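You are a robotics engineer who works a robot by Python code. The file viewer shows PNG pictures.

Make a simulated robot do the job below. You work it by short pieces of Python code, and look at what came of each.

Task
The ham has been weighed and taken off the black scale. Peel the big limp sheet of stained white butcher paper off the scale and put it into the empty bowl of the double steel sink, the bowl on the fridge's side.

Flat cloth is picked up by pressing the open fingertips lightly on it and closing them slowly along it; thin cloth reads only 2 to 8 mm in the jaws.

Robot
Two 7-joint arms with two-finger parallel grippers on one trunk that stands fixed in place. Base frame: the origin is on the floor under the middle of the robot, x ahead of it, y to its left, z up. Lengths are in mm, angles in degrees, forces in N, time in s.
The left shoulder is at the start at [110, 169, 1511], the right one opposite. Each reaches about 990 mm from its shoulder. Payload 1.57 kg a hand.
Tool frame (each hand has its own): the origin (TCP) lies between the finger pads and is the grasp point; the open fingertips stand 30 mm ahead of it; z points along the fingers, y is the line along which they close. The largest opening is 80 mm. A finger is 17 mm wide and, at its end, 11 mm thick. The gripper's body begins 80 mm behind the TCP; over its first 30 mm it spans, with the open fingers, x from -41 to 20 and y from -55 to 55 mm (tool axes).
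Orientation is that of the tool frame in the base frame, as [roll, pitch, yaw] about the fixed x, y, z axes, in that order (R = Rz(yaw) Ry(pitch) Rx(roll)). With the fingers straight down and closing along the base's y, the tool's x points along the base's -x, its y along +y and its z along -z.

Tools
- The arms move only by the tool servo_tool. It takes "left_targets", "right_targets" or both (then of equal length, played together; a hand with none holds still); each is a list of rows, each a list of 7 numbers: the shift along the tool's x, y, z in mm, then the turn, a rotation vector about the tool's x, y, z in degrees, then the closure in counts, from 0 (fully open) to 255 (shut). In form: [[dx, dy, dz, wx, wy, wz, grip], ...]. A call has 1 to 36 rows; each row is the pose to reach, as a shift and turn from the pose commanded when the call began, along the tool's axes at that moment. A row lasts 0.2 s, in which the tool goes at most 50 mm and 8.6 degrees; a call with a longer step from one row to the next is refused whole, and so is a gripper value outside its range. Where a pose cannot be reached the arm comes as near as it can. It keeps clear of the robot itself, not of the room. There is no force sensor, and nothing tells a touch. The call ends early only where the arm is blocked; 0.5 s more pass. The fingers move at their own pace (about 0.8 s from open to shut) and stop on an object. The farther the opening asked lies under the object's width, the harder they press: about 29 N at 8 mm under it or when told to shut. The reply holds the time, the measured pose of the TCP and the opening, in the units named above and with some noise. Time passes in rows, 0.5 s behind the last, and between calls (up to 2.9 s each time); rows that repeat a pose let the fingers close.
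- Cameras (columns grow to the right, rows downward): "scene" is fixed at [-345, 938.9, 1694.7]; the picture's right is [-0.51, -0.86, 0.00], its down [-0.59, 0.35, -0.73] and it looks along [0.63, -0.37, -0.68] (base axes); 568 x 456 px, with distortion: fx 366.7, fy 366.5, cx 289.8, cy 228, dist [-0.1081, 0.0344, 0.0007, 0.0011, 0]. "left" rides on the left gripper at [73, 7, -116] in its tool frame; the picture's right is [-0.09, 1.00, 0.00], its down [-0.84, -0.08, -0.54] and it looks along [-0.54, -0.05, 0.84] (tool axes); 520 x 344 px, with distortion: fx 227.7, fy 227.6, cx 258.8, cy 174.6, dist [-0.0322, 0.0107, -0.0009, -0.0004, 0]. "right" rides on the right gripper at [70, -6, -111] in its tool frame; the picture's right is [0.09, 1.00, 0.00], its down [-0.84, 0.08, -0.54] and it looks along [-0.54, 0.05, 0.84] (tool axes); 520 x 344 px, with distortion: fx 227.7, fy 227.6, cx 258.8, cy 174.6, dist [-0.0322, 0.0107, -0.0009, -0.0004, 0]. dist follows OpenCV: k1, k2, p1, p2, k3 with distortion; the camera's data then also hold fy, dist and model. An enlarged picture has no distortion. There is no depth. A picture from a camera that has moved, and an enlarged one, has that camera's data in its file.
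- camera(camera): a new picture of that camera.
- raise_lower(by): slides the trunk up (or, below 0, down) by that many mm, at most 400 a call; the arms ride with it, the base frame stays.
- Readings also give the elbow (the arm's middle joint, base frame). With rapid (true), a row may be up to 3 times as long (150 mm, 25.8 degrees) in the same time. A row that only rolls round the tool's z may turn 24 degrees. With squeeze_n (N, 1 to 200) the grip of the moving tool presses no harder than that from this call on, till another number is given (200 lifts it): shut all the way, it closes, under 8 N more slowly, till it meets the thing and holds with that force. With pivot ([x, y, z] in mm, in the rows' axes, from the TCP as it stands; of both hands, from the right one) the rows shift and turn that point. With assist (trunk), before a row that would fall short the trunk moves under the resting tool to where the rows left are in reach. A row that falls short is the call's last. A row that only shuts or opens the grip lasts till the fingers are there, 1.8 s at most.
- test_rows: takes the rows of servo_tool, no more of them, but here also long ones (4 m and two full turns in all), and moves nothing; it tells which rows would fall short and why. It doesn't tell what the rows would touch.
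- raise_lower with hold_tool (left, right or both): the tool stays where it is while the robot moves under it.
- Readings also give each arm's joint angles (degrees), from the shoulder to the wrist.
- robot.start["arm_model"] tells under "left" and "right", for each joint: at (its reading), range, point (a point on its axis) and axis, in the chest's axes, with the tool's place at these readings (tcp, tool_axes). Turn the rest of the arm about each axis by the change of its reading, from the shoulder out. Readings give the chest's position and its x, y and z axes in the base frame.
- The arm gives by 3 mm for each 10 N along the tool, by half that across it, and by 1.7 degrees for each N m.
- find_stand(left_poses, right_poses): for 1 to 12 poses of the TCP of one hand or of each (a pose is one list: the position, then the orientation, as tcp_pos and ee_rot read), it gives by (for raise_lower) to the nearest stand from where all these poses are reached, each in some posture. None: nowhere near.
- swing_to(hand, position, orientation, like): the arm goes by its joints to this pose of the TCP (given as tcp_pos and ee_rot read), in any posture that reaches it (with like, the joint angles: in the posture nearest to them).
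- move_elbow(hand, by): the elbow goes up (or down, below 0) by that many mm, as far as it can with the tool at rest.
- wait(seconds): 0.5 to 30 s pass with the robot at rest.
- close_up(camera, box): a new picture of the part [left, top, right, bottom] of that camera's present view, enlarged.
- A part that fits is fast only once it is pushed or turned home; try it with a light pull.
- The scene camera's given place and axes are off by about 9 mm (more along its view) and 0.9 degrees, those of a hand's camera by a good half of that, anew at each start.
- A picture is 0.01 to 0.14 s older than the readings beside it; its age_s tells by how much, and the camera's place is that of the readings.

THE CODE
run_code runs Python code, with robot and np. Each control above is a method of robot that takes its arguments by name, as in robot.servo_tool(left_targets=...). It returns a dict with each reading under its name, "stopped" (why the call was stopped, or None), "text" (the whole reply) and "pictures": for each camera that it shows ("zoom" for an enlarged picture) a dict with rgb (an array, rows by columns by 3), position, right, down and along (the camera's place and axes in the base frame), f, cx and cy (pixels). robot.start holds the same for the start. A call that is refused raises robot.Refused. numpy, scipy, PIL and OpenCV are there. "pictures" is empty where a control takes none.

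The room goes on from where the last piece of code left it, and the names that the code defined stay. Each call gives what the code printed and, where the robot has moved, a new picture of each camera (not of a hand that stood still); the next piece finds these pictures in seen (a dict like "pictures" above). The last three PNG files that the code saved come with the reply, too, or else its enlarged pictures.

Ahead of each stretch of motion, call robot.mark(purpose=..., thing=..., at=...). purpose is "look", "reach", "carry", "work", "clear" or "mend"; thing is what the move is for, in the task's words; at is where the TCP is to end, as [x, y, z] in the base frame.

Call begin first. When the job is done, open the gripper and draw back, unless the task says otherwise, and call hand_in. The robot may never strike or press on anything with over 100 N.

Request:
begin()

```text
The code runs in /workdir/runs/start0.
clock: 0.0
left_tcp_pos: [655.0, 169.2, 1159.8]
left_ee_rot: [179.9, 0.1, 179.9]
left_gripper_width: 80.0
left_joint angles: [-53.5, 34.5, 34.8, 2.6, -12.9, -34.9, -19.0]
left_elbow: [466.1, 106.2, 1417.1]
right_tcp_pos: [641.1, 58.4, 1264.0]
right_ee_rot: [-179.9, -0.1, 180.0]
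right_gripper_width: 80.1
right_joint angles: [8.8, 36.7, -20.1, 3.6, 14.6, -39.7, 36.9]
right_elbow: [480.8, -57.2, 1481.2]
trunk travel left (down, up): [-825.0, 65.0]
chest position: [4.6, 0.9, 1426.0]
chest axes: [[1.0, 0.0, -0.0034], [0.0, 1.0, -0.0001], [0.0034, 0.0001, 1.0]]
at 0 s; pictures: scene, right, left
```

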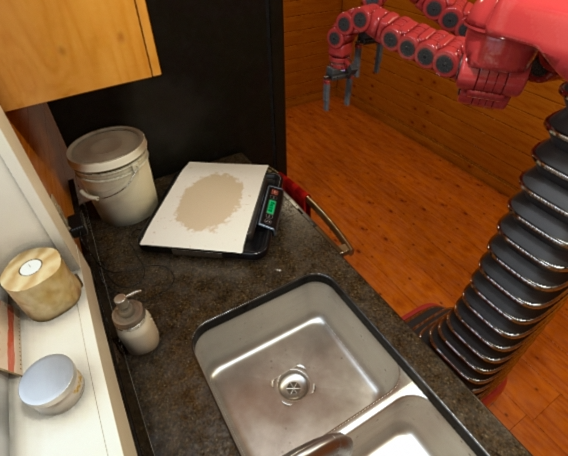

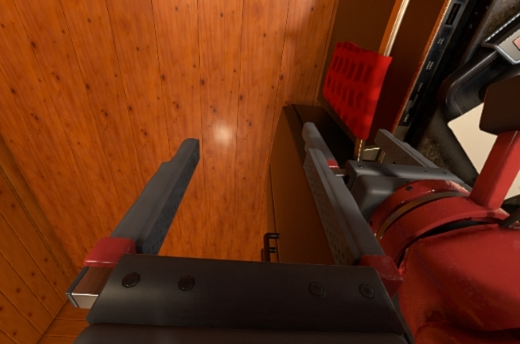

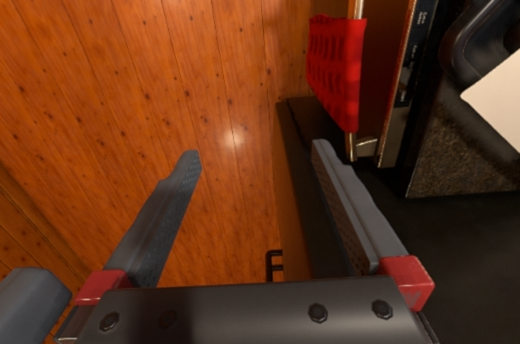

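```python
import numpy as np, cv2
from PIL import Image
S=robot.start
print(S.keys())
for k,v in S['pictures'].items():
    print(k,{a:(b if a!='rgb' else b.shape) for a,b in v.items()})
print(S['arm_model'])
print(S['text'])
z1=robot.close_up(camera='scene',box=[125,140,305,285])
z2=robot.close_up(camera='scene',box=[180,250,440,456])
z3=robot.close_up(camera='left',box=[380,0,520,200])
for z in (z1,z2,z3):
    for k,v in z['pictures'].items():
        print(k,{a:(b if a!='rgb' else b.shape) for a,b in v.items()})
```

```text
dict_keys(['stopped', 'text', 'clock', 'left_tcp_pos', 'left_ee_rot', 'left_gripper_width', 'left_joint angles', 'left_elbow', 'right_tcp_pos', 'right_ee_rot', 'right_gripper_width', 'right_joint angles', 'right_elbow', 'trunk travel left (down, up)', 'chest position', 'chest axes', 'pictures', 'arm_model'])
scene {'position': array([-345. ,  938.9, 1694.7]), 'right': array([-0.5082, -0.8612,  0.    ]), 'down': array([-0.5873,  0.3465, -0.7314]), 'along': array([ 0.63  , -0.3717, -0.6819]), 'f': 366.7, 'cx': 289.8, 'cy': 228.0, 'fy': 366.5, 'dist': array([-0.1081,  0.0344,  0.0007,  0.0011,  0.    ]), 'model': 'radial', 'age_s': 0.041, 'rgb': (456, 568, 3)}
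right {'position': array([ 568.9,   51.3, 1375.8]), 'right': array([-9.290e-02,  9.956e-01, -5.000e-04]), 'down': array([0.8386, 0.0785, 0.5391]), 'along': array([ 0.5369,  0.0496, -0.8422]), 'f': 227.7, 'cx': 258.8, 'cy': 174.6, 'fy': 227.6, 'dist': array([-0.0322,  0.0107, -0.0009, -0.0004,  0.    ]), 'model': 'radial', 'age_s': 0.051, 'rgb': (344, 520, 3)}
left {'position': array([ 582.3,  177.7, 1277.2]), 'right': array([ 9.340e-02,  9.956e-01, -4.000e-04]), 'down': array([ 0.8365, -0.0782,  0.5423]), 'along': array([ 0.5398, -0.0511, -0.8402]), 'f': 227.7, 'cx': 258.8, 'cy': 174.6, 'fy': 227.6, 'dist': array([-0.0322,  0.0107, -0.0009, -0.0004,  0.    ]), 'model': 'radial', 'age_s': 0.051, 'rgb': (344, 520, 3)}
{'left': {'at': [-53.54, 34.47, 34.82, 2.6, -12.94, -34.87, -19.03], 'range': [[-141.0, 141.0], [-24.0, 37.0], [-36.0, 36.0], [-17.0, 37.0], [-164.0, 164.0], [-39.0, 39.0], [-172.0, 172.0]], 'point': [[104.8, 169.1, 86.0], [156.6, 99.7, -67.1], [243.6, 37.2, -42.5], [460.5, 105.5, -8.0], [513.2, 123.6, 6.9], [645.7, 168.9, -45.7], [646.1, 168.9, -105.7]], 'axis': [[-0.0034, -0.0001, 1.0], [-2.4129, -1.7826, -0.0085], [-0.282, 0.3725, 1.9447], [1.0452, -3.7613, 0.872], [-0.9137, -0.3138, -0.2582], [0.973, -2.8378, 0.0053], [-0.0064, -0.0003, 1.0]], 'slides': [False, False, False, False, False, False, False], 'tcp': [647.0, 169.0, -260.7], 'tool_axes': [[-1.0, 0.0018, -0.0064], [0.0018, 1.0, 0.0003], [0.0064, 0.0003, -1.0]]}, 'right': {'at': [8.78, 36.67, -20.11, 3.62, 14.63, -39.7, 36.95], 'range': [[-141.0, 141.0], [-24.0, 37.0], [-36.0, 36.0], [-17.0, 37.0], [-164.0, 164.0], [-39.0, 39.0], [-172.0, 172.0]], 'point': [[104.8, -169.6, 85.9], [193.8, -183.2, -61.5], [300.4, -179.7, -22.9], [477.5, -57.6, 57.9], [517.5, -27.4, 86.1], [630.4, 57.4, 58.4], [630.7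, 57.5, -1.6]], 'axis': [[0.0034, 0.0001, -1.0], [-0.4577, -2.9649, -0.002], [0.683, -0.1042, -1.8769], [1.9299, -3.3887, 0.8903], [0.6957, 0.525, 0.4903], [1.8037, -2.3972, 0.0077], [0.0054, 0.0008, -1.0]], 'slides': [False, False, False, False, False, False, False], 'tcp': [631.5, 57.6, -156.6], 'tool_axes': [[-1.0, -0.0002, -0.0054], [-0.0002, 1.0, 0.0008], [0.0054, 0.0008, -1.0]]}}
clock: 0.0
left_tcp_pos: [655.0, 169.2, 1159.8]
left_ee_rot: [179.9, 0.1, 179.9]
left_gripper_width: 80.0
left_joint angles: [-53.5, 34.5, 34.8, 2.6, -12.9, -34.9, -19.0]
left_elbow: [466.1, 106.2, 1417.1]
right_tcp_pos: [641.1, 58.4, 1264.0]
right_ee_rot: [-179.9, -0.1, 180.0]
right_gripper_width: 80.1
right_joint angles: [8.8, 36.7, -20.1, 3.6, 14.6, -39.7, 36.9]
right_elbow: [480.8, -57.2, 1481.2]
trunk travel left (down, up): [-825.0, 65.0]
chest position: [4.6, 0.9, 1426.0]
chest axes: [[1.0, 0.0, -0.0034], [0.0, 1.0, -0.0001], [0.0034, 0.0001, 1.0]]
zoom {'position': array([-345. ,  938.9, 1694.7]), 'right': array([-0.5082, -0.8612,  0.    ]), 'down': array([-0.5873,  0.3465, -0.7314]), 'along': array([ 0.63  , -0.3717, -0.6819]), 'f': 1114.1, 'cx': 518.6, 'cy': 275.6, 'age_s': 0.041, 'rgb': (453, 568, 3)}
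zoom {'position': array([-345. ,  938.9, 1694.7]), 'right': array([-0.5082, -0.8612,  0.    ]), 'down': array([-0.5873,  0.3465, -0.7314]), 'along': array([ 0.63  , -0.3717, -0.6819]), 'f': 760.8, 'cx': 239.6, 'cy': -45.8, 'age_s': 0.041, 'rgb': (453, 568, 3)}
zoom {'position': array([ 582.3,  177.7, 1277.2]), 'right': array([ 9.340e-02,  9.956e-01, -4.000e-04]), 'down': array([ 0.8365, -0.0782,  0.5423]), 'along': array([ 0.5398, -0.0511, -0.8402]), 'f': 385.3, 'cx': 61.3, 'cy': 302.0, 'age_s': 0.051, 'rgb': (347, 520, 3)}
at 0 s; pictures: 002_zoom.png, 003_zoom.png, 004_zoom.png
```

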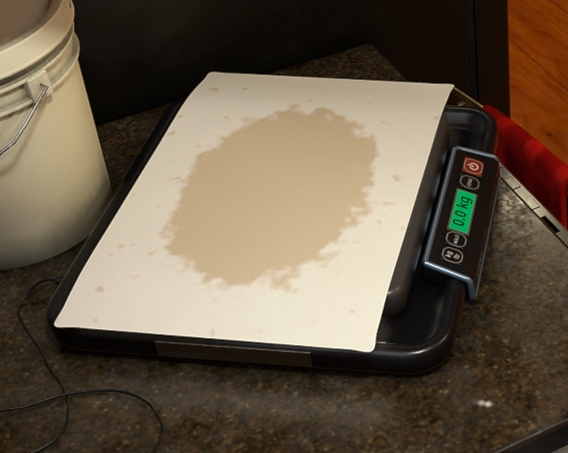

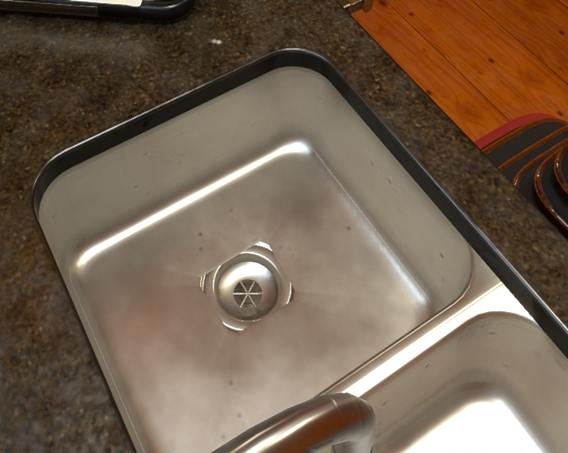

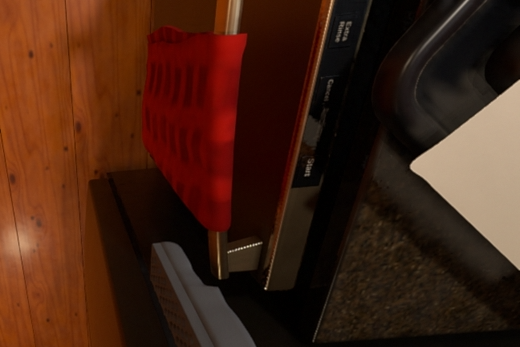

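```python
from scipy.spatial.transform import Rotation as Rot
def ray(p,u,v):
    if 'dist' in p and p['dist'] is not None:
        K=np.array([[p['f'],0,p['cx']],[0,p.get('fy',p['f']),p['cy']],[0,0,1]])
        x,y=cv2.undistortPoints(np.array([[[u,v]]],float),K,np.array(p['dist']))[0,0]
    else:
        x=(u-p['cx'])/p['f']; y=(v-p['cy'])/p['f']
    d=p['along']+x*p['right']+y*p['down']
    return np.array(p['position'],float),d/np.linalg.norm(d)
def onz(p,u,v,z):
    o,d=ray(p,u,v); return o+d*(z-o[2])/d[2]
def tri(*obs):
    A=np.zeros((3,3));b=np.zeros(3);rs=[]
    for p,u,v in obs:
        o,d=ray(p,u,v);M=np.eye(3)-np.outer(d,d);A+=M;b+=M@o;rs.append((o,M))
    X=np.linalg.solve(A,b)
    return X.round(1),[round(float(np.linalg.norm(M@(X-o))),1) for o,M in rs]
def proj(p,X):
    X=np.atleast_2d(np.array(X,float))-p['position']
    c=np.stack([X@p['right'],X@p['down'],X@p['along']],1)
    if 'dist' in p:
        K=np.array([[p['f'],0,p['cx']],[0,p.get('fy',p['f']),p['cy']],[0,0,1]])
        return cv2.projectPoints(c,np.zeros(3),np.zeros(3),K,np.array(p['dist']))[0][:,0]
    return np.stack([p['cx']+p['f']*c[:,0]/c[:,2],p['cy']+p['f']*c[:,1]/c[:,2]],1)
Z1=z1['pictures']['zoom'];Z2=z2['pictures']['zoom'];Z3=z3['pictures']['zoom']
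print(tri((Z1,453,85),(Z3,409,167)))
print(tri((Z1,453,85),(Z3,409,167),(S['pictures']['right'],447,124)))
print(tri((Z3,409,167),(S['pictures']['right'],447,124)))
a=robot.close_up(camera='scene',box=[130,205,225,281])['pictures']['zoom']
b=robot.close_up(camera='scene',box=[205,200,300,276])['pictures']['zoom']
c=robot.close_up(camera='scene',box=[215,145,310,221])['pictures']['zoom']
```

```text
(array([675.2, 437.2, 959.4]), [10.8, 10.8])
(array([681. , 435.1, 955.7]), [11.5, 12.0, 6.6])
(array([744.2, 610.9, 761.3]), [4.7, 4.7])
at 0 s; pictures: 005_zoom.png, 006_zoom.png, 007_zoom.png
```

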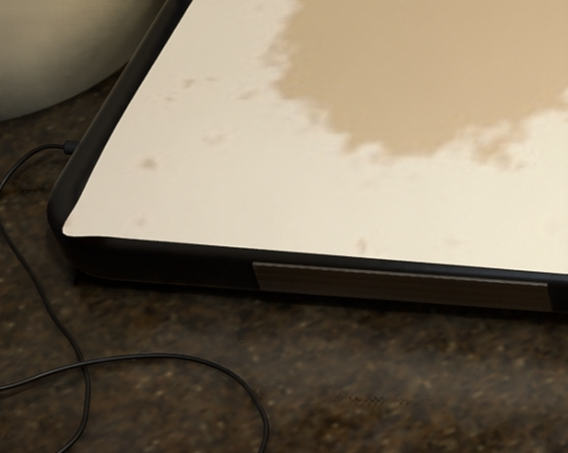

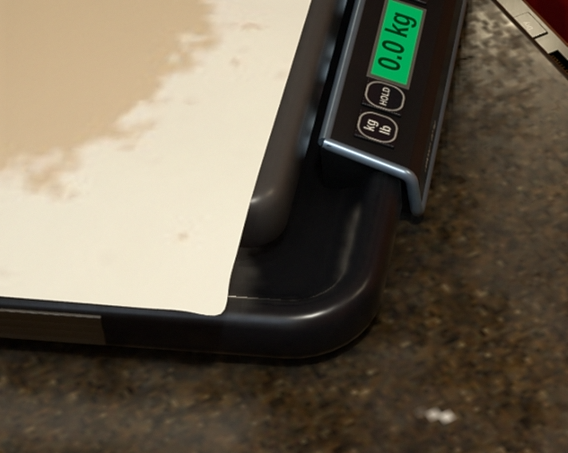

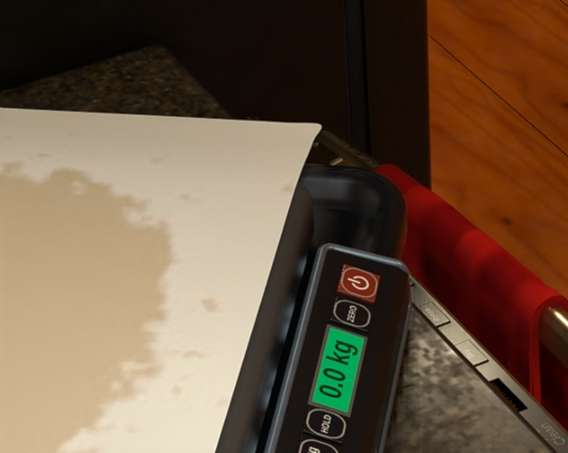

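```python
SC=S['pictures']['scene'];L0=S['pictures']['left'];R0=S['pictures']['right']
print('paper corner',tri((c,321,125),(Z3,409,167)))
print('counter corner',tri((c,160,46),(Z3,314,341)))
print('hands', proj(SC,[[655,169.2,1129.8],[655,209.2+5,1129.8],[655,129.2-5,1129.8],[641,98.4+5,1234],[641,18.4-5,1234]]))
def topdown(p,z,xr,yr,s=1.0):
    xs=np.arange(xr[1],xr[0],-1/s);ys=np.arange(yr[1],yr[0],-1/s)
    X,Y=np.meshgrid(xs,ys,indexing='ij')
    P=np.stack([X.ravel(),Y.ravel(),np.full(X.size,z)],1)
    uv=proj(p,P).reshape(X.shape+(2,)).astype(np.float32)
    im=cv2.remap(p['rgb'],uv[...,0],uv[...,1],cv2.INTER_CUBIC)
    im=np.ascontiguousarray(im)
    for x in range(int(np.ceil(xr[0]/100))*100,xr[1],100):
        r=int((xr[1]-x)*s);cv2.line(im,(0,r),(im.shape[1],r),(0,255,255),1);cv2.putText(im,str(x),(2,r-2),0,0.4,(0,255,255))
    for y in range(int(np.ceil(yr[0]/100))*100,yr[1],100):
        r=int((yr[1]-y)*s);cv2.line(im,(r,0),(r,im.shape[0]),(0,255,255),1);cv2.putText(im,str(y),(r+2,12),0,0.4,(0,255,255))
    return im
Image.fromarray(topdown(SC,910,(-350,900),(250,1100),0.8)).save('td.png')
h=robot.close_up(camera='scene',box=[305,35,400,125])['pictures']['zoom']
Image.fromarray(h['rgb']).save('h.png')
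```

```text
paper corner (array([674.9, 436.7, 959.6]), [11.0, 11.0])
counter corner (array([891.5, 448. , 907.3]), [10.9, 10.9])
hands [[332.8443109  105.56174237]
 [322.52197722 108.22390515]
 [342.8754184  102.99343933]
 [352.78856487  75.05544375]
 [372.63358972  70.81708065]]
at 0 s; pictures: td.png, h.png
```

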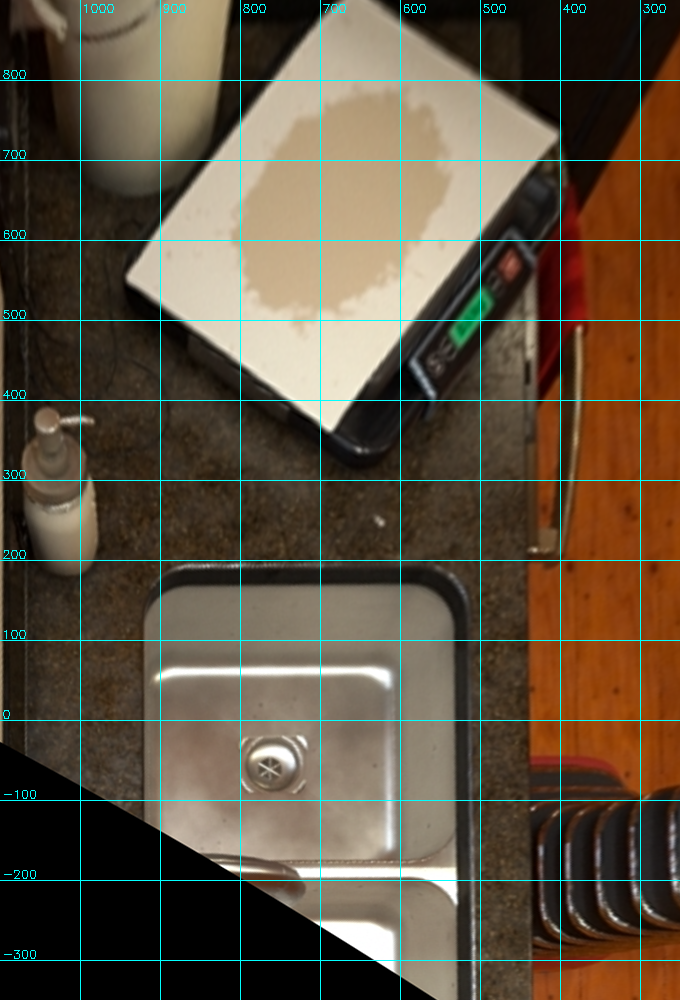

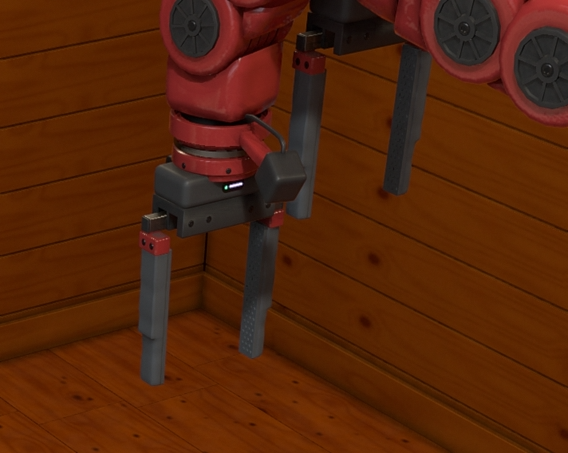

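```python
from scipy.optimize import least_squares
def Rof(e): return Rot.from_euler('xyz',e,degrees=True).as_matrix()
tips=[]
for hnd in ('left','right'):
    R=Rof(S[hnd+'_ee_rot']);p=np.array(S[hnd+'_tcp_pos'])
    for sy in (1,-1): tips.append(p+R@np.array([0,sy*45.5,30]))
tips=np.array(tips)
obs=np.array([[152,381],[251,354],[299,215],[396,191]])
print(proj(h,tips),h['f'])
def adj(p,w,t=np.zeros(3)):
    q=dict(p);R=Rot.from_rotvec(w,degrees=True).as_matrix()
    for k in ('right','down','along'): q[k]=R@p[k]
    q['position']=p['position']+t
    return q
def f(x):
    r=(proj(adj(h,x[:3],x[3:6]),tips)-obs).ravel()/2.0
    return np.r_[r,x[:3]/0.55,x[3:6]/6]
sol=least_squares(f,np.zeros(6));print(sol.x,f(sol.x))
sw,st=sol.x[:3],sol.x[3:]
A=lambda p:adj(p,sw,st)
print('paper corner',tri((A(c),321,125),(Z3,409,167)))
print('counter corner',tri((A(c),160,46),(Z3,314,341)))
for z in (940,950,960,970):
    P=np.array([onz(A(Z1),u,v,z) for u,v in [(453,85),(374,351),(54,326),(209,72)]])
    print(z,P.round(0).tolist(),np.linalg.norm(P-np.roll(P,1,0),axis=1).round(0))
```

```text
[[134.41665728 371.677075  ]
 [232.69618593 345.45272541]
 [280.78041228 207.53258578]
 [378.08241471 184.35113846]] 1718.0
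[ 0.24310665 -0.39992936  0.33465228  2.85391048  0.67358419  0.46501341] [ 0.13576269 -0.42655054 -0.18994919 -0.27020394 -0.13485947  0.23529639
  0.10409395  0.37179866  0.44201209 -0.72714429  0.60845869  0.47565175
  0.11226403  0.07750223]
paper corner (array([681. , 443. , 960.5]), [3.6, 3.6])
counter corner (array([902.2, 455.4, 906.1]), [3.3, 3.3])
940 [[704.0, 430.0, 940.0], [345.0, 701.0, 940.0], [531.0, 951.0, 940.0], [887.0, 678.0, 940.0]] [308. 450. 311. 449.]
950 [[691.0, 436.0, 950.0], [336.0, 705.0, 950.0], [520.0, 951.0, 950.0], [870.0, 681.0, 950.0]] [304. 444. 307. 443.]
960 [[677.0, 443.0, 960.0], [327.0, 708.0, 960.0], [508.0, 951.0, 960.0], [854.0, 685.0, 960.0]] [300. 438. 303. 437.]
970 [[663.0, 450.0, 970.0], [318.0, 711.0, 970.0], [497.0, 951.0, 970.0], [838.0, 688.0, 970.0]] [296. 432. 299. 431.]
at 0 s; pictures: none, as the robot has not moved
```

```python
u1=robot.close_up(camera='scene',box=[0,0,230,185])['pictures']['zoom']
u2=robot.close_up(camera='scene',box=[0,90,200,400])['pictures']['zoom']
u3=robot.close_up(camera='scene',box=[250,350,500,456])['pictures']['zoom']
SCa=A(SC)
for z in (1300,1350,1400,1450,1500):
    print(z,[onz(SCa,u,v,z).round(0).tolist() for u,v in [(160,75),(150,76),(3,110)]])
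for z in (1000,1050,1100,1150,1200):
    print(z,[onz(SCa,u,v,z).round(0).tolist() for u,v in [(345,445),(320,440),(285,455)]])
print([onz(SCa,u,v,906).round(0).tolist() for u,v in [(150,440),(100,270),(195,335),(320,273),(410,380),(245,455)]])
```

```text
1300 [[838.0, 722.0, 1300.0], [848.0, 751.0, 1300.0], [848.0, 1167.0, 1300.0]]
1350 [[688.0, 749.0, 1350.0], [698.0, 775.0, 1350.0], [698.0, 1138.0, 1350.0]]
1400 [[539.0, 777.0, 1400.0], [547.0, 799.0, 1400.0], [547.0, 1110.0, 1400.0]]
1450 [[390.0, 804.0, 1450.0], [396.0, 822.0, 1450.0], [396.0, 1081.0, 1450.0]]
1500 [[241.0, 832.0, 1500.0], [246.0, 846.0, 1500.0], [246.0, 1052.0, 1500.0]]
1000 [[-219.0, 763.0, 1000.0], [-190.0, 796.0, 1000.0], [-180.0, 861.0, 1000.0]]
1050 [[-228.0, 776.0, 1050.0], [-201.0, 806.0, 1050.0], [-192.0, 867.0, 1050.0]]
1100 [[-237.0, 789.0, 1100.0], [-212.0, 817.0, 1100.0], [-204.0, 872.0, 1100.0]]
1150 [[-246.0, 801.0, 1150.0], [-223.0, 827.0, 1150.0], [-215.0, 878.0, 1150.0]]
1200 [[-255.0, 814.0, 1200.0], [-234.0, 837.0, 1200.0], [-227.0, 884.0, 1200.0]]
[[-2.0, 1074.0, 906.0], [525.0, 1082.0, 906.0], [183.0, 909.0, 906.0], [194.0, 536.0, 906.0], [-169.0, 536.0, 906.0], [-120.0, 918.0, 906.0]]
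at 0 s; pictures: 009_zoom.png, 010_zoom.png, 011_zoom.png
```

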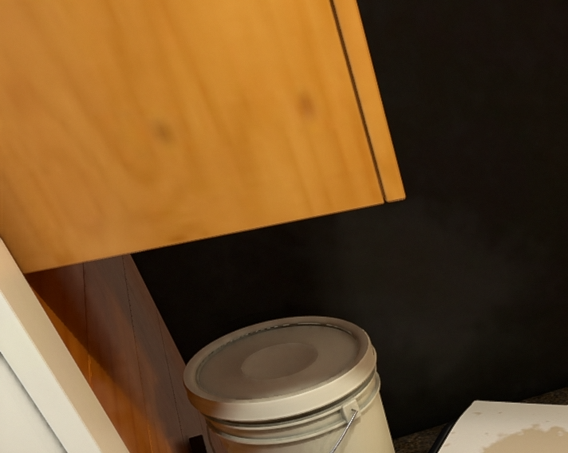

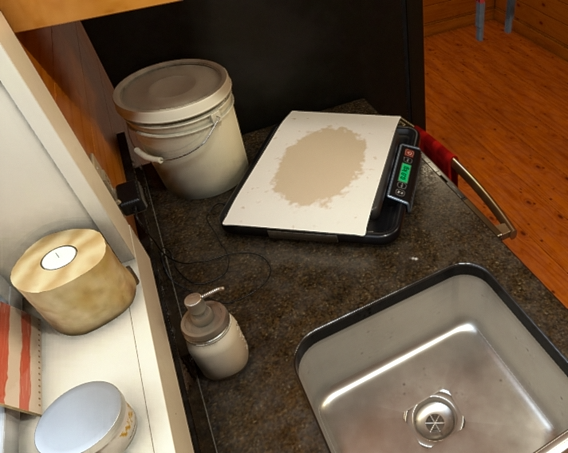

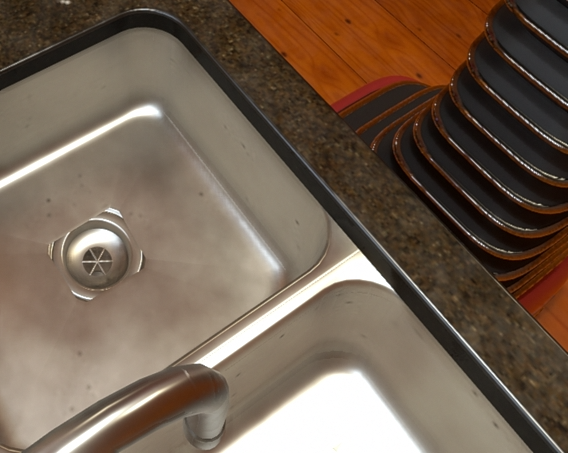

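```python
from scipy.spatial.transform import Slerp
from scipy.interpolate import CubicSpline, PchipInterpolator
cmd={'p':np.array([655.0,169.2,1159.8]),'R':Rof(S['left_ee_rot'])}
def Rd(turn): return Rof([180,0,180+turn])
def rows_for(poses,start=None):
    s=start or cmd
    out=[]
    for p,R,g in poses:
        d=s['R'].T@(np.array(p,float)-s['p']);w=Rot.from_matrix(s['R'].T@R).as_rotvec(degrees=True)
        out.append([*map(float,d),*map(float,w),float(g)])
    return out
def path(pts,Rs,n,g,ease=True):
    pts=np.array(pts,float)
    s=np.r_[0,np.cumsum(np.linalg.norm(np.diff(pts,axis=0),axis=1))];s/=s[-1]
    f=PchipInterpolator(s,pts) if len(pts)>2 else (lambda t:pts[0]+(pts[1]-pts[0])*t)
    sl=Slerp(s if len(Rs)==len(pts) else [0,1],Rot.from_matrix(Rs))
    ts=np.arange(1,n+1)/n
    if ease: ts=0.5*ts+0.5*(0.5-0.5*np.cos(np.pi*ts))
    ts=np.clip(ts,0,1)
    return [(f(t),sl(t).as_matrix(),g) for t in ts]
def show(r):
    print({k:r[k] for k in ('stopped','clock','left_tcp_pos','left_ee_rot','left_gripper_width','left_joint angles','left_elbow','chest position')})
def go(poses,**kw):
    r=robot.servo_tool(left_targets=rows_for(poses),**kw)
    cmd['p']=np.array(poses[-1][0],float);cmd['R']=poses[-1][1]
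    show(r);return r
G=np.array([590,690,992.])
P1=path([cmd['p'],[620,480,1150],[590,690,1090]],[cmd['R'],Rd(53)],15,0)
T=P1+[(G,Rd(53),0),([580,660,1130],Rd(53),0),([540,640,1260],Rd(53),0),([300,660,1260],Rd(70),0),([10,715,1240],Rd(90),0),([10,715,1050],Rd(90),0),([10,715,880],Rd(90),0),([10,715,800],Rd(90),0)]
print(robot.test_rows(left_targets=rows_for(T))['text'])
print(robot.find_stand(left_poses=[[*G,180,0,-127],[540,640,1260,180,0,-127],[10,715,1240,180,0,-90],[10,715,830,180,0,-90]])['text'])
```

```text
left hand would fall short: row 10, 11, 12, 13, 14, 15, 16, 17, 18, 19, 20, 21, 23 (row 10: the arm can't take that pose from this posture; short by 8.0 mm and 1.0 degrees; the last pose is in reach with the trunk moved by -100.0 mm; with assist the robot looks for a place from which the rows are in reach)
by: None
at 0 s; pictures: scene
```

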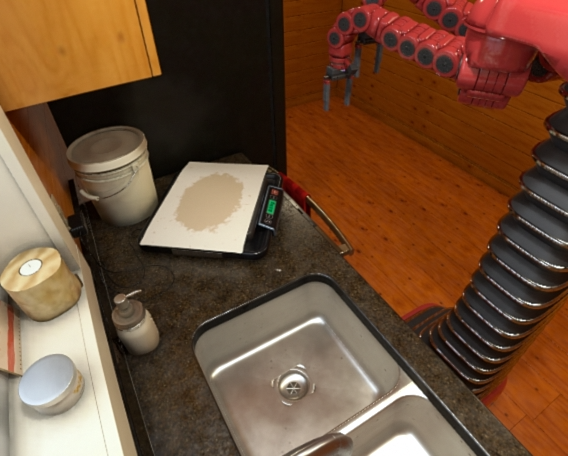

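```python
def fs(poses):
    r=robot.find_stand(left_poses=[[float(x) for x in p] for p in poses]);return r.get('by')
for p in ([590,690,992],[560,660,992],[530,630,992],[500,650,992],[450,700,992],[590,690,1100],[540,640,1260],[480,600,1260]):
    print(p,fs([[*p,180,0,-127]]))
for p in ([10,715,1240],[10,715,1050],[10,715,830]):
    print(p,fs([[*p,180,0,-90]]))
AM=S['arm_model']['left']
def fk(q,AM=AM):
    R=np.eye(3);t=np.zeros(3);pts=[]
    for i in range(7):
        ax=np.array(AM['axis'][i]);pt=np.array(AM['point'][i])
        pts.append(R@pt+t)
        Ri=Rot.from_rotvec(ax*(q[i]-AM['at'][i]),degrees=True).as_matrix()
        t=t+R@(pt-Ri@pt);R=R@Ri
    return R@np.array(AM['tcp'])+t,R@np.array(AM['tool_axes']).T,np.array(pts)
print(fk(AM['at']))
```

```text
[590, 690, 992] None
[560, 660, 992] None
[530, 630, 992] None
[500, 650, 992] -100.0
[450, 700, 992] None
[590, 690, 1100] None
[540, 640, 1260] None
[480, 600, 1260] 0.0
[10, 715, 1240] 0.0
[10, 715, 1050] 0.0
[10, 715, 830] -200.0
(array([ 647. ,  169. , -260.7]), array([[-1.0e+00,  1.8e-03,  6.4e-03],
       [ 1.8e-03,  1.0e+00,  3.0e-04],
       [-6.4e-03,  3.0e-04, -1.0e+00]]), array([[ 104.8,  169.1,   86. ],
       [ 156.6,   99.7,  -67.1],
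       [ 243.6,   37.2,  -42.5],
       [ 460.5,  105.5,   -8. ],
       [ 513.2,  123.6,    6.9],
       [ 645.7,  168.9,  -45.7],
       [ 646.1,  168.9, -105.7]]))
at 0 s; pictures: scene
```

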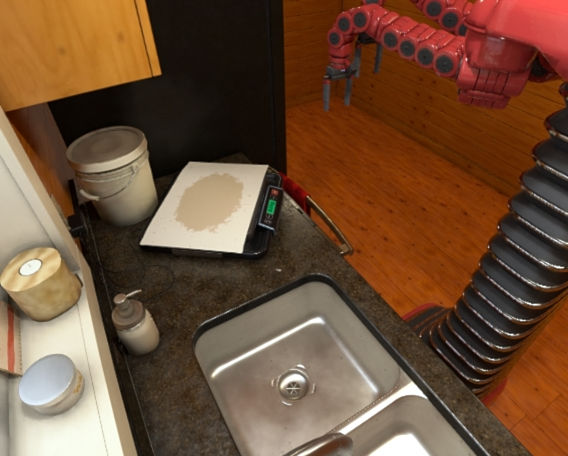

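```python
def Rt(turn,tilt): return Rd(turn)@Rot.from_euler('y',-tilt,degrees=True).as_matrix()
print(Rt(53,20)[:,2])
def eul(R): return Rot.from_matrix(R).as_euler('xyz',degrees=True)
lo=np.array(AM['range'])[:,0];hi=np.array(AM['range'])[:,1]
def ik(p,R,dz,q0=None):
    q0=np.array(AM['at']) if q0 is None else q0
    C=np.array(S['chest position'])+[0,0,dz];CR=np.array(S['chest axes']).T
    off=np.array(S['left_tcp_pos'])-(np.array(S['chest position'])+CR@np.array(AM['tcp']))
    def f(q):
        t,Rq,_=fk(q)
        return np.r_[C+CR@t+off-p,5*Rot.from_matrix((CR@Rq).T@R).as_rotvec(degrees=True),0.01*(q-q0)]
    s=least_squares(f,np.clip(q0,lo+.6,hi-.6),bounds=(lo+.5,hi-.5))
    return s.x,np.linalg.norm(s.fun[:6]),(fk(s.x)[2]@CR.T+C)
for tilt in (10,15,20,25,30):
  for g in ([590,692,990],[575,672,990],[560,652,990]):
    print(tilt,g,[round(ik(np.array(g),Rt(53,tilt),dz,np.array([0,20,20,5,0,-30,0.]))[1],1) for dz in (0,-50,-100,-150,-200,-250)])
for tilt in (0,10,20):
  for g in ([10,715,1240],[10,715,1000],[10,715,850],[10,715,800]):
    print(tilt,g,[round(ik(np.array(g),Rt(90,tilt),dz,np.array([40,20,20,5,0,-30,0.]))[1],1) for dz in (0,-50,-100,-150,-200,-250)])
```

```text
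[ 0.20583286  0.27314943 -0.93969262]
10 [590, 692, 990] [np.float64(55.5), np.float64(45.9), np.float64(40.0), np.float64(37.7), np.float64(39.0), np.float64(43.8)]
10 [575, 672, 990] [np.float64(35.4), np.float64(25.7), np.float64(19.8), np.float64(17.6), np.float64(19.1), np.float64(24.1)]
10 [560, 652, 990] [np.float64(15.5), np.float64(5.7), np.float64(0.0), np.float64(0.0), np.float64(0.0), np.float64(4.6)]
15 [590, 692, 990] [np.float64(42.4), np.float64(32.2), np.float64(25.8), np.float64(23.2), np.float64(24.3), np.float64(28.9)]
15 [575, 672, 990] [np.float64(22.1), np.float64(11.8), np.float64(5.5), np.float64(3.0), np.float64(4.3), np.float64(9.2)]
15 [560, 652, 990] [np.float64(2.0), np.float64(0.0), np.float64(0.0), np.float64(0.0), np.float64(0.0), np.float64(0.0)]
20 [590, 692, 990] [np.float64(29.7), np.float64(18.8), np.float64(11.9), np.float64(8.9), np.float64(9.7), np.float64(14.2)]
20 [575, 672, 990] [np.float64(9.2), np.float64(0.0), np.float64(0.0), np.float64(0.0), np.float64(0.0), np.float64(0.0)]
20 [560, 652, 990] [np.float64(0.0), np.float64(0.0), np.float64(0.0), np.float64(0.0), np.float64(0.0), np.float64(0.0)]
25 [590, 692, 990] [np.float64(17.7), np.float64(6.0), np.float64(0.0), np.float64(0.0), np.float64(0.0), np.float64(0.0)]
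25 [575, 672, 990] [np.float64(0.0), np.float64(0.0), np.float64(0.0), np.float64(0.0), np.float64(0.0), np.float64(0.0)]
25 [560, 652, 990] [np.float64(0.0), np.float64(0.0), np.float64(0.0), np.float64(0.0), np.float64(0.0), np.float64(0.0)]
30 [590, 692, 990] [np.float64(6.5), np.float64(0.0), np.float64(0.0), np.float64(0.0), np.float64(0.0), np.float64(0.0)]
30 [575, 672, 990] [np.float64(0.0), np.float64(0.0), np.float64(0.0), np.float64(0.0), np.float64(0.0), np.float64(0.0)]
30 [560, 652, 990] [np.float64(0.0), np.float64(0.0), np.float64(0.0), np.float64(0.0), np.float64(0.0), np.float64(0.0)]
0 [10, 715, 1240] [np.float64(9.7), np.float64(49.9), np.float64(75.9), np.float64(116.2), np.float64(166.8), np.float64(201.6)]
0 [10, 715, 1000] [np.float64(0.0), np.float64(0.0), np.float64(0.0), np.float64(0.0), np.float64(0.0), np.float64(17.8)]
0 [10, 715, 850] [np.float64(12.8), np.float64(0.0), np.float64(0.0), np.float64(0.0), np.float64(0.0), np.float64(0.0)]
0 [10, 715, 800] [np.float64(37.1), np.float64(12.8), np.float64(0.0), np.float64(0.0), np.float64(0.0), np.float64(0.0)]
10 [10, 715, 1240] [np.float64(7.9), np.float64(38.3), np.float64(75.8), np.float64(112.0), np.float64(146.8), np.float64(179.9)]
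10 [10, 715, 1000] [np.float64(0.0), np.float64(0.0), np.float64(0.0), np.float64(8.6), np.float64(12.8), np.float64(9.5)]
10 [10, 715, 850] [np.float64(0.0), np.float64(0.0), np.float64(0.0), np.float64(0.0), np.float64(0.0), np.float64(0.0)]
10 [10, 715, 800] [np.float64(14.3), np.float64(0.0), np.float64(0.0), np.float64(0.0), np.float64(0.0), np.float64(0.0)]
20 [10, 715, 1240] [np.float64(39.3), np.float64(36.0), np.float64(60.9), np.float64(93.0), np.float64(126.0), np.float64(157.8)]
20 [10, 715, 1000] [np.float64(0.0), np.float64(0.0), np.float64(14.6), np.float64(36.7), np.float64(43.5), np.float64(37.1)]
20 [10, 715, 850] [np.float64(0.0), np.float64(0.0), np.float64(0.0), np.float64(0.0), np.float64(0.0), np.float64(14.6)]
20 [10, 715, 800] [np.float64(0.0), np.float64(0.0), np.float64(0.0), np.float64(0.0), np.float64(0.0), np.float64(0.0)]
at 0 s; pictures: none, as the robot has not moved
```

```python
G=np.array([570,665,992.]);RG=Rt(53,24)
PRE=np.array([562,654,1070.])
P1=path([cmd['p'],[600,450,1140],PRE],[cmd['R'],RG],14,0)
T=P1+[(G,RG,0),([560,650,1100],RG,0),([520,620,1200],Rt(53,18),0),([470,600,1260],Rt(55,10),0),([300,680,1260],Rt(70,5),0),([10,730,1240],Rt(90,3),0),([10,725,1050],Rt(90,5),0),([10,720,900],Rt(90,10),0),([10,720,820],Rt(90,15),0)]
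print(robot.test_rows(left_targets=rows_for(T))['text'])
```

```text
left hand would fall short: row 2, 3, 4, 5, 6, 7, 8, 9, 10, 11, 12, 13, 14, 15, 16, 17, 18, 19, 20, 21, 22, 23 (row 2: joint 3, 6 at its end (1 is at the shoulder); short by 12.0 mm and 1.0 degrees; another posture of the arm reaches the last pose; with assist the robot looks for a place from which the rows are in reach)
at 0 s; pictures: scene
```

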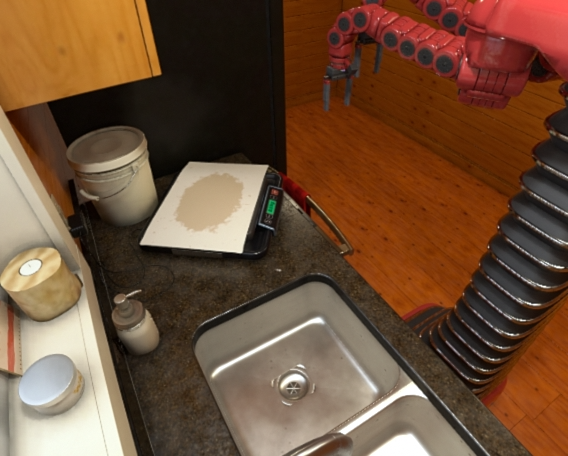

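```python
SH=np.array([110,169.])
def ease(n,k=0.6):
    ts=np.arange(1,n+1)/n
    return np.clip((1-k)*ts+k*(0.5-0.5*np.cos(np.pi*ts)),0,1)
def arc(p0,R0_,p1,R1,n,g,bulge=0,zb=0):
    W=[np.array(p,float)-215*R[:,2] for p,R in ((p0,R0_),(p1,R1))]
    r=[np.linalg.norm(w[:2]-SH) for w in W];a=[np.arctan2(*(w[:2]-SH)[::-1]) for w in W]
    sl=Slerp([0,1],Rot.from_matrix([R0_,R1]));out=[]
    for t in ease(n):
        R=sl(t).as_matrix();rr=r[0]+(r[1]-r[0])*t+bulge*np.sin(np.pi*t);aa=a[0]+(a[1]-a[0])*t
        w=np.r_[SH+rr*np.array([np.cos(aa),np.sin(aa)]),W[0][2]+(W[1][2]-W[0][2])*t+zb*np.sin(np.pi*t)]
        out.append((w+215*R[:,2],R,g))
    return out
P1=arc(cmd['p'],cmd['R'],PRE,RG,15,0,bulge=12)
print(np.array([p for p,_,_ in P1]).round(0))
rest=[(G,RG,0),([565,660,1100],RG,0),([535,630,1200],Rt(53,18),0),([500,610,1260],Rt(55,10),0),([300,720,1260],Rt(70,5),0),([10,740,1240],Rt(90,3),0),([10,730,1050],Rt(90,3),0),([10,720,900],Rt(90,6),0),([10,720,820],Rt(90,12),0)]
print(robot.test_rows(left_targets=rows_for(P1+rest))['text'])
q=np.array(AM['at'])
for p,R,g in P1+rest:
    q,e,pts=ik(np.array(p,float),R,0,q);print(np.round(p),q.round(0),round(e,1),pts[3].round(0))
```

```text
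[[ 660.  185. 1156.]
 [ 666.  208. 1151.]
 [ 672.  237. 1145.]
 [ 677.  271. 1138.]
 [ 680.  311. 1131.]
 [ 680.  354. 1123.]
 [ 676.  400. 1115.]
 [ 667.  445. 1107.]
 [ 655.  489. 1099.]
 [ 639.  529. 1092.]
 [ 621.  565. 1086.]
 [ 603.  596. 1080.]
 [ 587.  621. 1076.]
 [ 573.  640. 1072.]
 [ 562.  654. 1070.]]
every row is in reach
[ 660.  185. 1156.] [-51.  34.  34.   3. -12. -35. -19.] 0.0 [ 469.  117. 1413.]
[ 666.  208. 1151.] [-48.  33.  34.   3. -10. -34. -18.] 0.0 [ 474.  131. 1408.]
[ 672.  237. 1145.] [-44.  33.  33.   3.  -8. -34. -17.] 0.0 [ 478.  150. 1403.]
[ 677.  271. 1138.] [-40.  32.  33.   3.  -6. -33. -16.] 0.0 [ 482.  173. 1396.]
[ 680.  311. 1131.] [-35.  31.  32.   3.  -4. -32. -15.] 0.0 [ 485.  199. 1388.]
[ 680.  354. 1123.] [-30.  30.  31.   3.  -2. -32. -14.] 0.0 [ 485.  228. 1379.]
[ 676.  400. 1115.] [-24.  30.  30.   4.   0. -31. -13.] 0.0 [ 482.  258. 1370.]
[ 667.  445. 1107.] [-19.  29.  30.   4.   3. -30. -11.] 0.0 [ 476.  288. 1362.]
[ 655.  489. 1099.] [-14.  28.  29.   4.   4. -29. -10.] 0.0 [ 467.  317. 1354.]
[ 639.  529. 1092.] [ -9.  28.  29.   4.   6. -28.  -9.] 0.0 [ 456.  343. 1348.]
[ 621.  565. 1086.] [ -5.  27.  29.   4.   8. -27.  -8.] 0.0 [ 444.  366. 1342.]
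[ 603.  596. 1080.] [ -2.  27.  28.   4.   9. -27.  -8.] 0.0 [ 432.  386. 1337.]
[ 587.  621. 1076.] [  1.  27.  28.   4.  11. -26.  -7.] 0.0 [ 421.  402. 1333.]
[ 573.  640. 1072.] [  4.  26.  28.   4.  12. -25.  -7.] 0.0 [ 412.  414. 1330.]
[ 562.  654. 1070.] [  6.  26.  28.   4.  12. -25.  -7.] 0.0 [ 405.  423. 1327.]
[570. 665. 992.] [ 21.  23.  16.   6.  11. -24.   2.] 0.0 [ 395.  450. 1259.]
[ 565  660 1100] [ 21.  21.  19.  17.  17. -36.   9.] 0.0 [ 369.  459. 1244.]
[ 535  630 1200] [  1.  27.  33.  12.  12. -38.  -5.] 0.0 [ 392.  415. 1348.]
[ 500  610 1260] [ -1.  36.  30.   7. -17. -38. -13.] 0.0 [ 402.  397. 1443.]
[ 300  720 1260] [ 28.  36.  26.   5. -16. -38. -18.] 7.3 [ 283.  507. 1455.]
[  10  740 1240] [ 58.  36.  26.   4. -15. -38. -26.] 0.0 [  93.  551. 1450.]
[  10  730 1050] [ 63.  30.  26.  -1.   1. -27. -24.] 0.0 [  74.  564. 1373.]
[ 10 720 900] [ 73.  22.  18.   1.  17. -22. -22.] 0.0 [  55.  561. 1253.]
[ 10 720 820] [ 91.  17.   5.   7.   8. -22. -11.] 2.5 [  30.  517. 1156.]
at 0 s; pictures: scene
```

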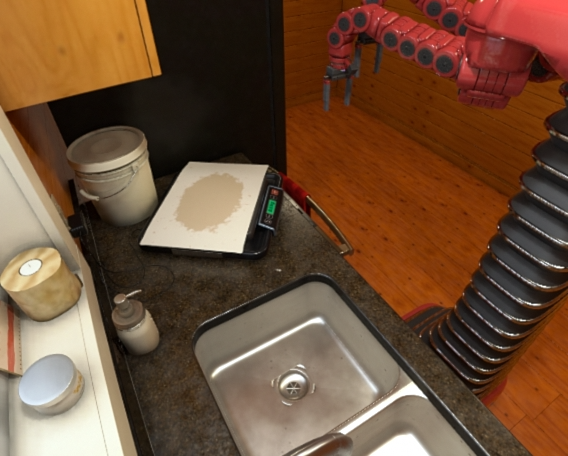

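```python
robot.mark(purpose='reach',thing='butcher paper',at=PRE.tolist())
r1=go(P1)
```

```text
{'stopped': None, 'clock': 4.4, 'left_tcp_pos': [561.3, 652.3, 1071.8], 'left_ee_rot': [-180.0, 24.0, -127.3], 'left_gripper_width': 80.0, 'left_joint angles': [0.4, 31.2, 31.0, -1.5, 1.3, -20.6, -10.7], 'left_elbow': [406.5, 406.6, 1342.9], 'chest position': [5.3, 0.8, 1416.7]}
at 4 s; pictures: scene, left
```

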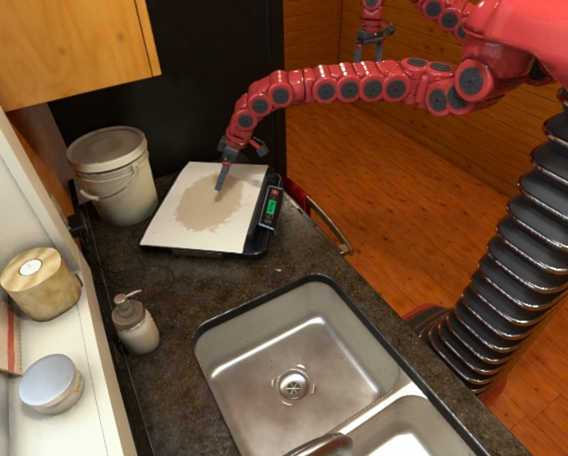

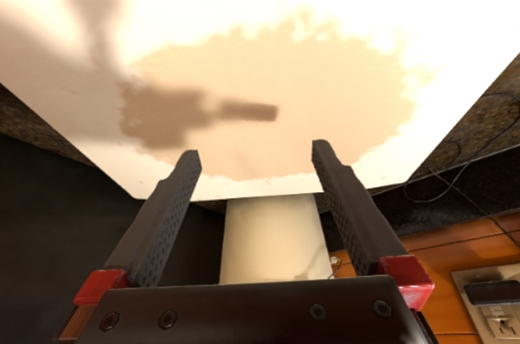

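```python
L1=seen['left'];SC1=seen['scene']
print({k:v for k,v in L1.items() if k!='rgb'})
s1=robot.close_up(camera='scene',box=[165,150,270,240])['pictures']['zoom']
l1=robot.close_up(camera='left',box=[260,0,520,200])['pictures']['zoom']
l2=robot.close_up(camera='left',box=[60,60,320,230])['pictures']['zoom']
```

```text
{'position': array([ 484.9,  567.9, 1148.1]), 'right': array([-0.7416,  0.6699,  0.0357]), 'down': array([0.391 , 0.3883, 0.8345]), 'along': array([ 0.5451,  0.6328, -0.5498]), 'f': 227.7, 'cx': 258.8, 'cy': 174.6, 'fy': 227.6, 'dist': array([-0.0322,  0.0107, -0.0009, -0.0004,  0.    ]), 'model': 'radial', 'age_s': 0.043}
at 4 s; pictures: 033_zoom.png, 034_zoom.png, 035_zoom.png
```

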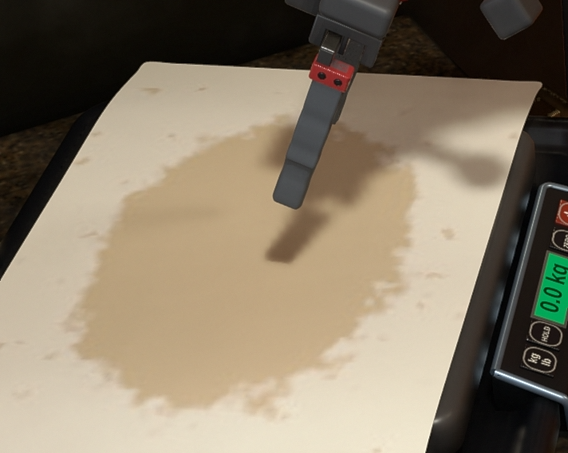

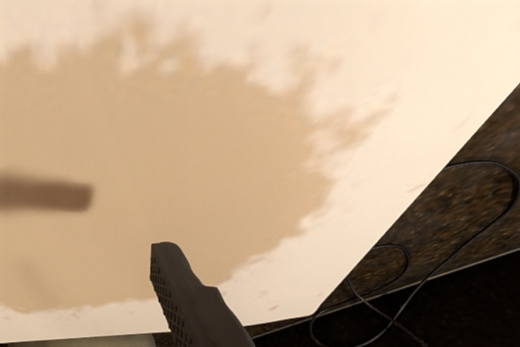

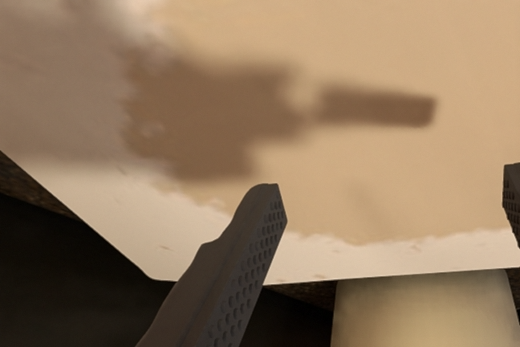

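```python
p1=np.array(r1['left_tcp_pos']);R1=Rof(r1['left_ee_rot'])
tp=lambda x,y,z,p=p1,R=R1:p+R@np.array([x,y,z])
print('scene tip',proj(A(s1),[tp(8.5,51,30),tp(-8.5,51,30),tp(0,45.5,30)]))
print('l1 tip',proj(l1,[tp(8.5,40,30),tp(-8.5,40,30),tp(8.5,51,30)]))
print('l2 tip',proj(l2,[tp(8.5,-40,30),tp(-8.5,-40,30),tp(8.5,-51,30)]))
print(tri((A(s1),266,258),(l2,431,126)),tri((A(s1),290,261),(l2,436,98)))
print(tri((A(s1),268,421),(l1,396,96)))
print('D',tri((A(s1),143,63),(l2,151,279)))
def warp(p,z,xr,yr):
    xs=np.arange(xr[1],xr[0],-1.);ys=np.arange(yr[1],yr[0],-1.)
    X,Y=np.meshgrid(xs,ys,indexing='ij')
    P=np.stack([X.ravel(),Y.ravel(),np.full(X.size,z)],1)
    uv=proj(p,P).reshape(X.shape+(2,)).astype(np.float32)
    return cv2.remap(p['rgb'],uv[...,0],uv[...,1],cv2.INTER_CUBIC)
xr=(380,680);yr=(580,880)
Image.fromarray(np.hstack([warp(A(s1),964,xr,yr),warp(l1,964,xr,yr)])).resize((1200,600),Image.BICUBIC).save('w.png')
t1=robot.close_up(camera='left',box=[160,120,360,220])['pictures']['zoom']
Image.fromarray(t1['rgb']).resize((t1['rgb'].shape[1]*2,t1['rgb'].shape[0]*2),Image.BICUBIC).save('t1.png')
print(proj(t1,[tp(8.5,40,30),tp(-8.5,40,30),tp(8.5,51,30),tp(8.5,-40,30),tp(-8.5,-40,30),tp(8.5,-51,30)])*2)
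```

```text
scene tip [[293.53178641 204.77977937]
 [266.63859715 193.69580114]
 [282.58279254 193.78799439]]
l1 tip [[150.23858967 233.96346022]
 [148.86330973 271.1094397 ]
 [177.82590479 231.64850299]]
l2 tip [[276.94516557 172.61557251]
 [287.62694293 213.61881009]
 [246.76901558 175.14776879]]
(array([572. , 699.1, 976.5]), [4.7, 4.7]) (array([559.9, 687.3, 976.6]), [4.0, 4.0])
(array([428.3, 751.8, 971.8]), [0.4, 0.4])
D (array([859.8, 683.5, 961.2]), [4.8, 4.8])
[[786.70588673 163.25191856]
 [782.52056186 276.29653365]
 [870.66106741 156.20691792]
 [193.57110514 213.02412894]
 [221.61823003 320.68626114]
 [114.33763868 219.67291246]]
at 4 s; pictures: w.png, t1.png
```

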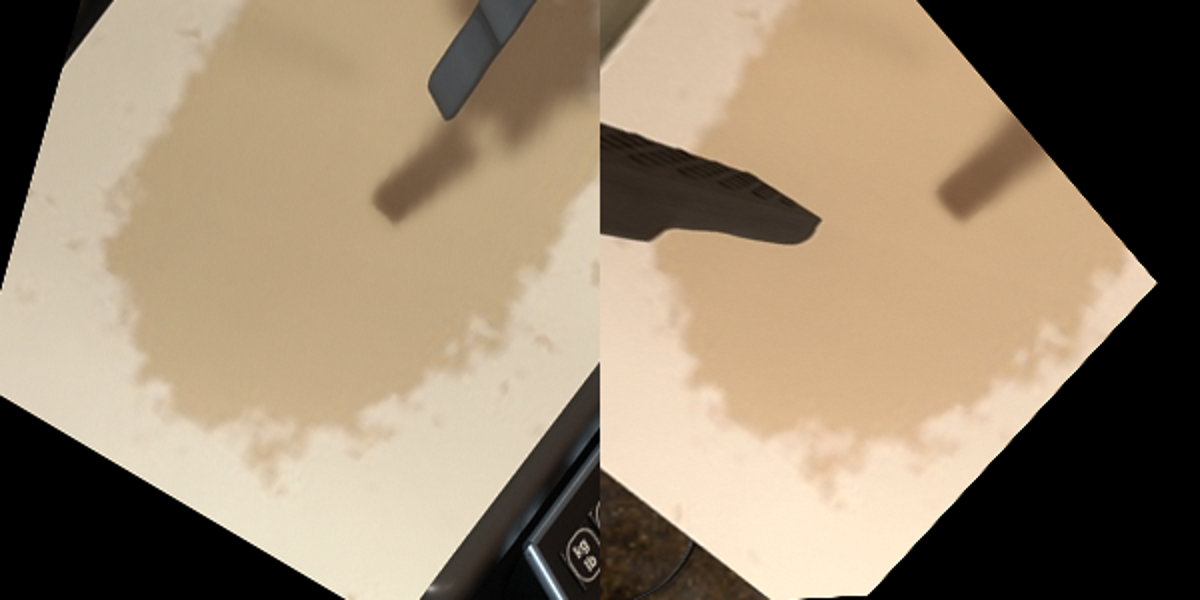

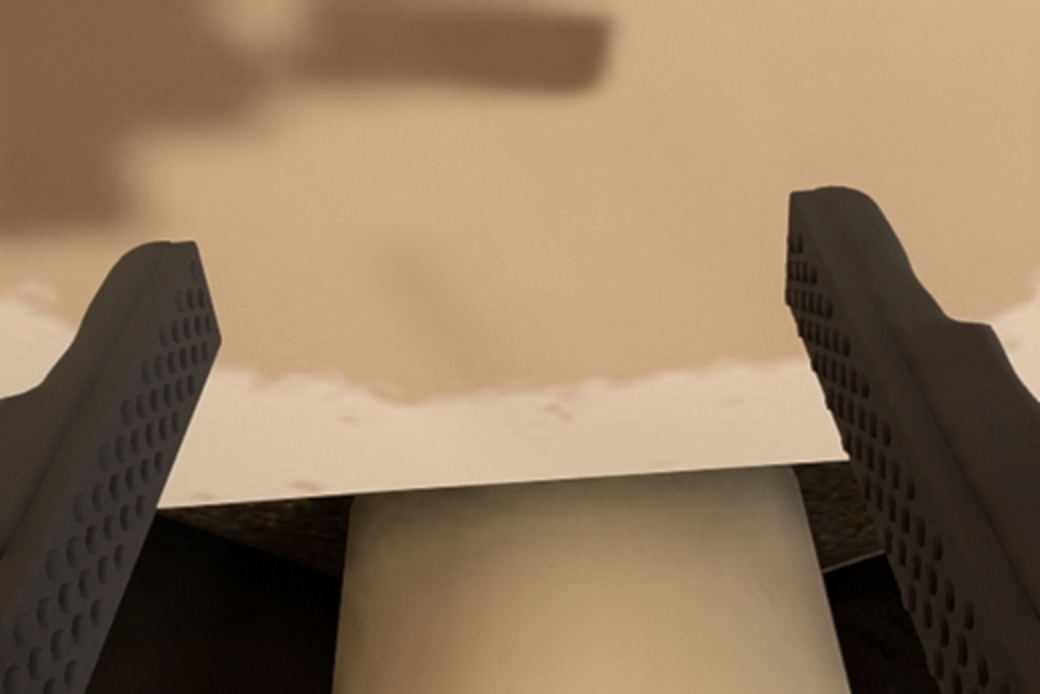

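```python
def hadj(p,Rtool,x):
    return adj(p,Rtool@x[:3],Rtool@x[3:6])
Rs0=Rof(S['left_ee_rot'])
# matched features through top-down warps
def wpt(px,py,z): return np.array([xr[1]-py,yr[1]-px,z])
Wa=warp(A(s1),974,xr,yr);Wb=warp(l1,974,xr,yr)
def prep(im):
    g=im[...,2].astype(np.float32);return cv2.GaussianBlur(g,(0,0),1.0)-cv2.GaussianBlur(g,(0,0),8)
ga,gb=prep(Wa),prep(Wb)
matches=[]
for (u,v) in [(275,415),(352,355),(380,295),(165,400),(278,255),(110,375),(330,375),(395,268)]:
    X=onz(A(s1),u,v,974);px=int(round(yr[1]-X[1]));py=int(round(xr[1]-X[0]));w=16;m=14
    try:
        res=cv2.matchTemplate(gb[py-w-m:py+w+m+1,px-w-m:px+w+m+1],ga[py-w:py+w+1,px-w:px+w+1],cv2.TM_CCOEFF_NORMED)
    except Exception as e: continue
    res=cv2.resize(res,None,fx=5,fy=5,interpolation=cv2.INTER_CUBIC)
    _,mx,_,loc=cv2.minMaxLoc(res);dx=(loc[0]-2)/5-m;dy=(loc[1]-2)/5-m
    ua=proj(A(s1),wpt(px,py,974))[0];ub=proj(l1,wpt(px+dx,py+dy,974))[0]
    print((u,v),round(mx,2),dx,dy,tri((A(s1),*ua),(l1,*ub)))
    if mx>0.7: matches.append((ua,ub))
def resid(x,verbose=False):
    sc=lambda p:adj(p,x[:3],x[3:6]);h1=lambda p:hadj(p,R1,x[6:12]);h0=lambda p:hadj(p,Rs0,x[6:12])
    r=[(proj(sc(h),tips)-obs).ravel()/2.5]
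    r.append((proj(sc(s1),[tp(8.5,48,30),tp(-8.5,48,30)])-[[299,209],[272,199]]).ravel()/3)
    r.append((2*proj(h1(t1),[tp(8.5,40,30),tp(-8.5,40,30),tp(8.5,-40,30),tp(-8.5,-40,30)])-[[792,190],[787,300],[194,238],[221,340]]).ravel()/6)
    def gap(a,b):
        (o1,d1),(o2,d2)=ray(*a),ray(*b);n=np.cross(d1,d2);return np.array([(o1-o2)@n/np.linalg.norm(n)])
    r.append(gap((sc(c),321,125),(h0(Z3),409,167))/2);r.append(gap((sc(c),160,46),(h0(Z3),314,341))/3)
    r.append(gap((sc(s1),143,63),(h1(l2),151,279))/2);r.append(gap((sc(a),62,235),(h1(l1),313,316))/2)
    for ua,ub in matches:
        X=onz(sc(s1),*ua,x[12]);Y=onz(h1(l1),*ub,x[12]);r.append((X-Y)[:2]/1.5)
    r+= [x[:3]/0.55,x[3:6]/6,x[6:9]/0.33,x[9:12]/3]
    if verbose: print([k.round(1) for k in r])
    return np.concatenate(r)
sol=least_squares(resid,np.r_[sw,st,np.zeros(6),970]);xx=sol.x;print(xx.round(2));resid(xx,True)
print('sd z',np.sqrt(np.linalg.inv(sol.jac.T@sol.jac)[12,12]))
```

```text
(275, 415) 0.92 -7.6 -6.8 (array([432.8, 749.2, 974.3]), [4.4, 4.4])
(352, 355) 0.35 11.399999999999999 11.399999999999999 (array([446.3, 682.4, 974.8]), [7.5, 7.5])
(380, 295) 0.58 -6.8 -7.6 (array([501.6, 652.5, 974.4]), [4.6, 4.6])
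(165, 400) 1.0 -8.0 -8.6 (array([478.8, 799.6, 974.3]), [4.5, 4.5])
(278, 255) 1.0 -6.6 -9.4 (array([571.3, 691.5, 975.7]), [4.3, 4.3])
(110, 375) 1.0 -8.4 -9.4 (array([516.8, 819.2, 974.6]), [4.5, 4.5])
(330, 375) 0.66 -10.6 -7.4 (array([448.7, 709.4, 975.5]), [5.7, 5.7])
(395, 268) 0.6 -5.6 -7.4 (array([521.6, 633.1, 974. ]), [4.1, 4.1])
[ 6.2000e-01 -6.1000e-01  9.0000e-02  5.3100e+00  9.3000e-01  2.1000e+00
 -1.1000e-01  1.3000e-01 -8.0000e-02  2.3300e+00 -5.2000e-01  1.7800e+00
  9.7543e+02]
[array([ 0.4,  0.2,  0.1, -0.1, -0.3,  0.2, -0.1, -0.1]), array([ 0.1, -0.1,  0.2, -0.4]), array([-0.4, -0.4, -0.3, -0.1,  0.3, -0.2,  0.4,  0.6]), array([-0.3]), array([0.3]), array([-0.3]), array([-0.5]), array([-0.3, -0.1]), array([-0.1,  0.4]), array([ 0.3, -1. ]), array([0.3, 0.4]), array([ 1.1, -1.1,  0.2]), array([0.9, 0.2, 0.4]), array([-0.3,  0.4, -0.2]), array([ 0.8, -0.2,  0.6])]
sd z 1.1492846562252388
at 4 s; pictures: none, as the robot has not moved
```

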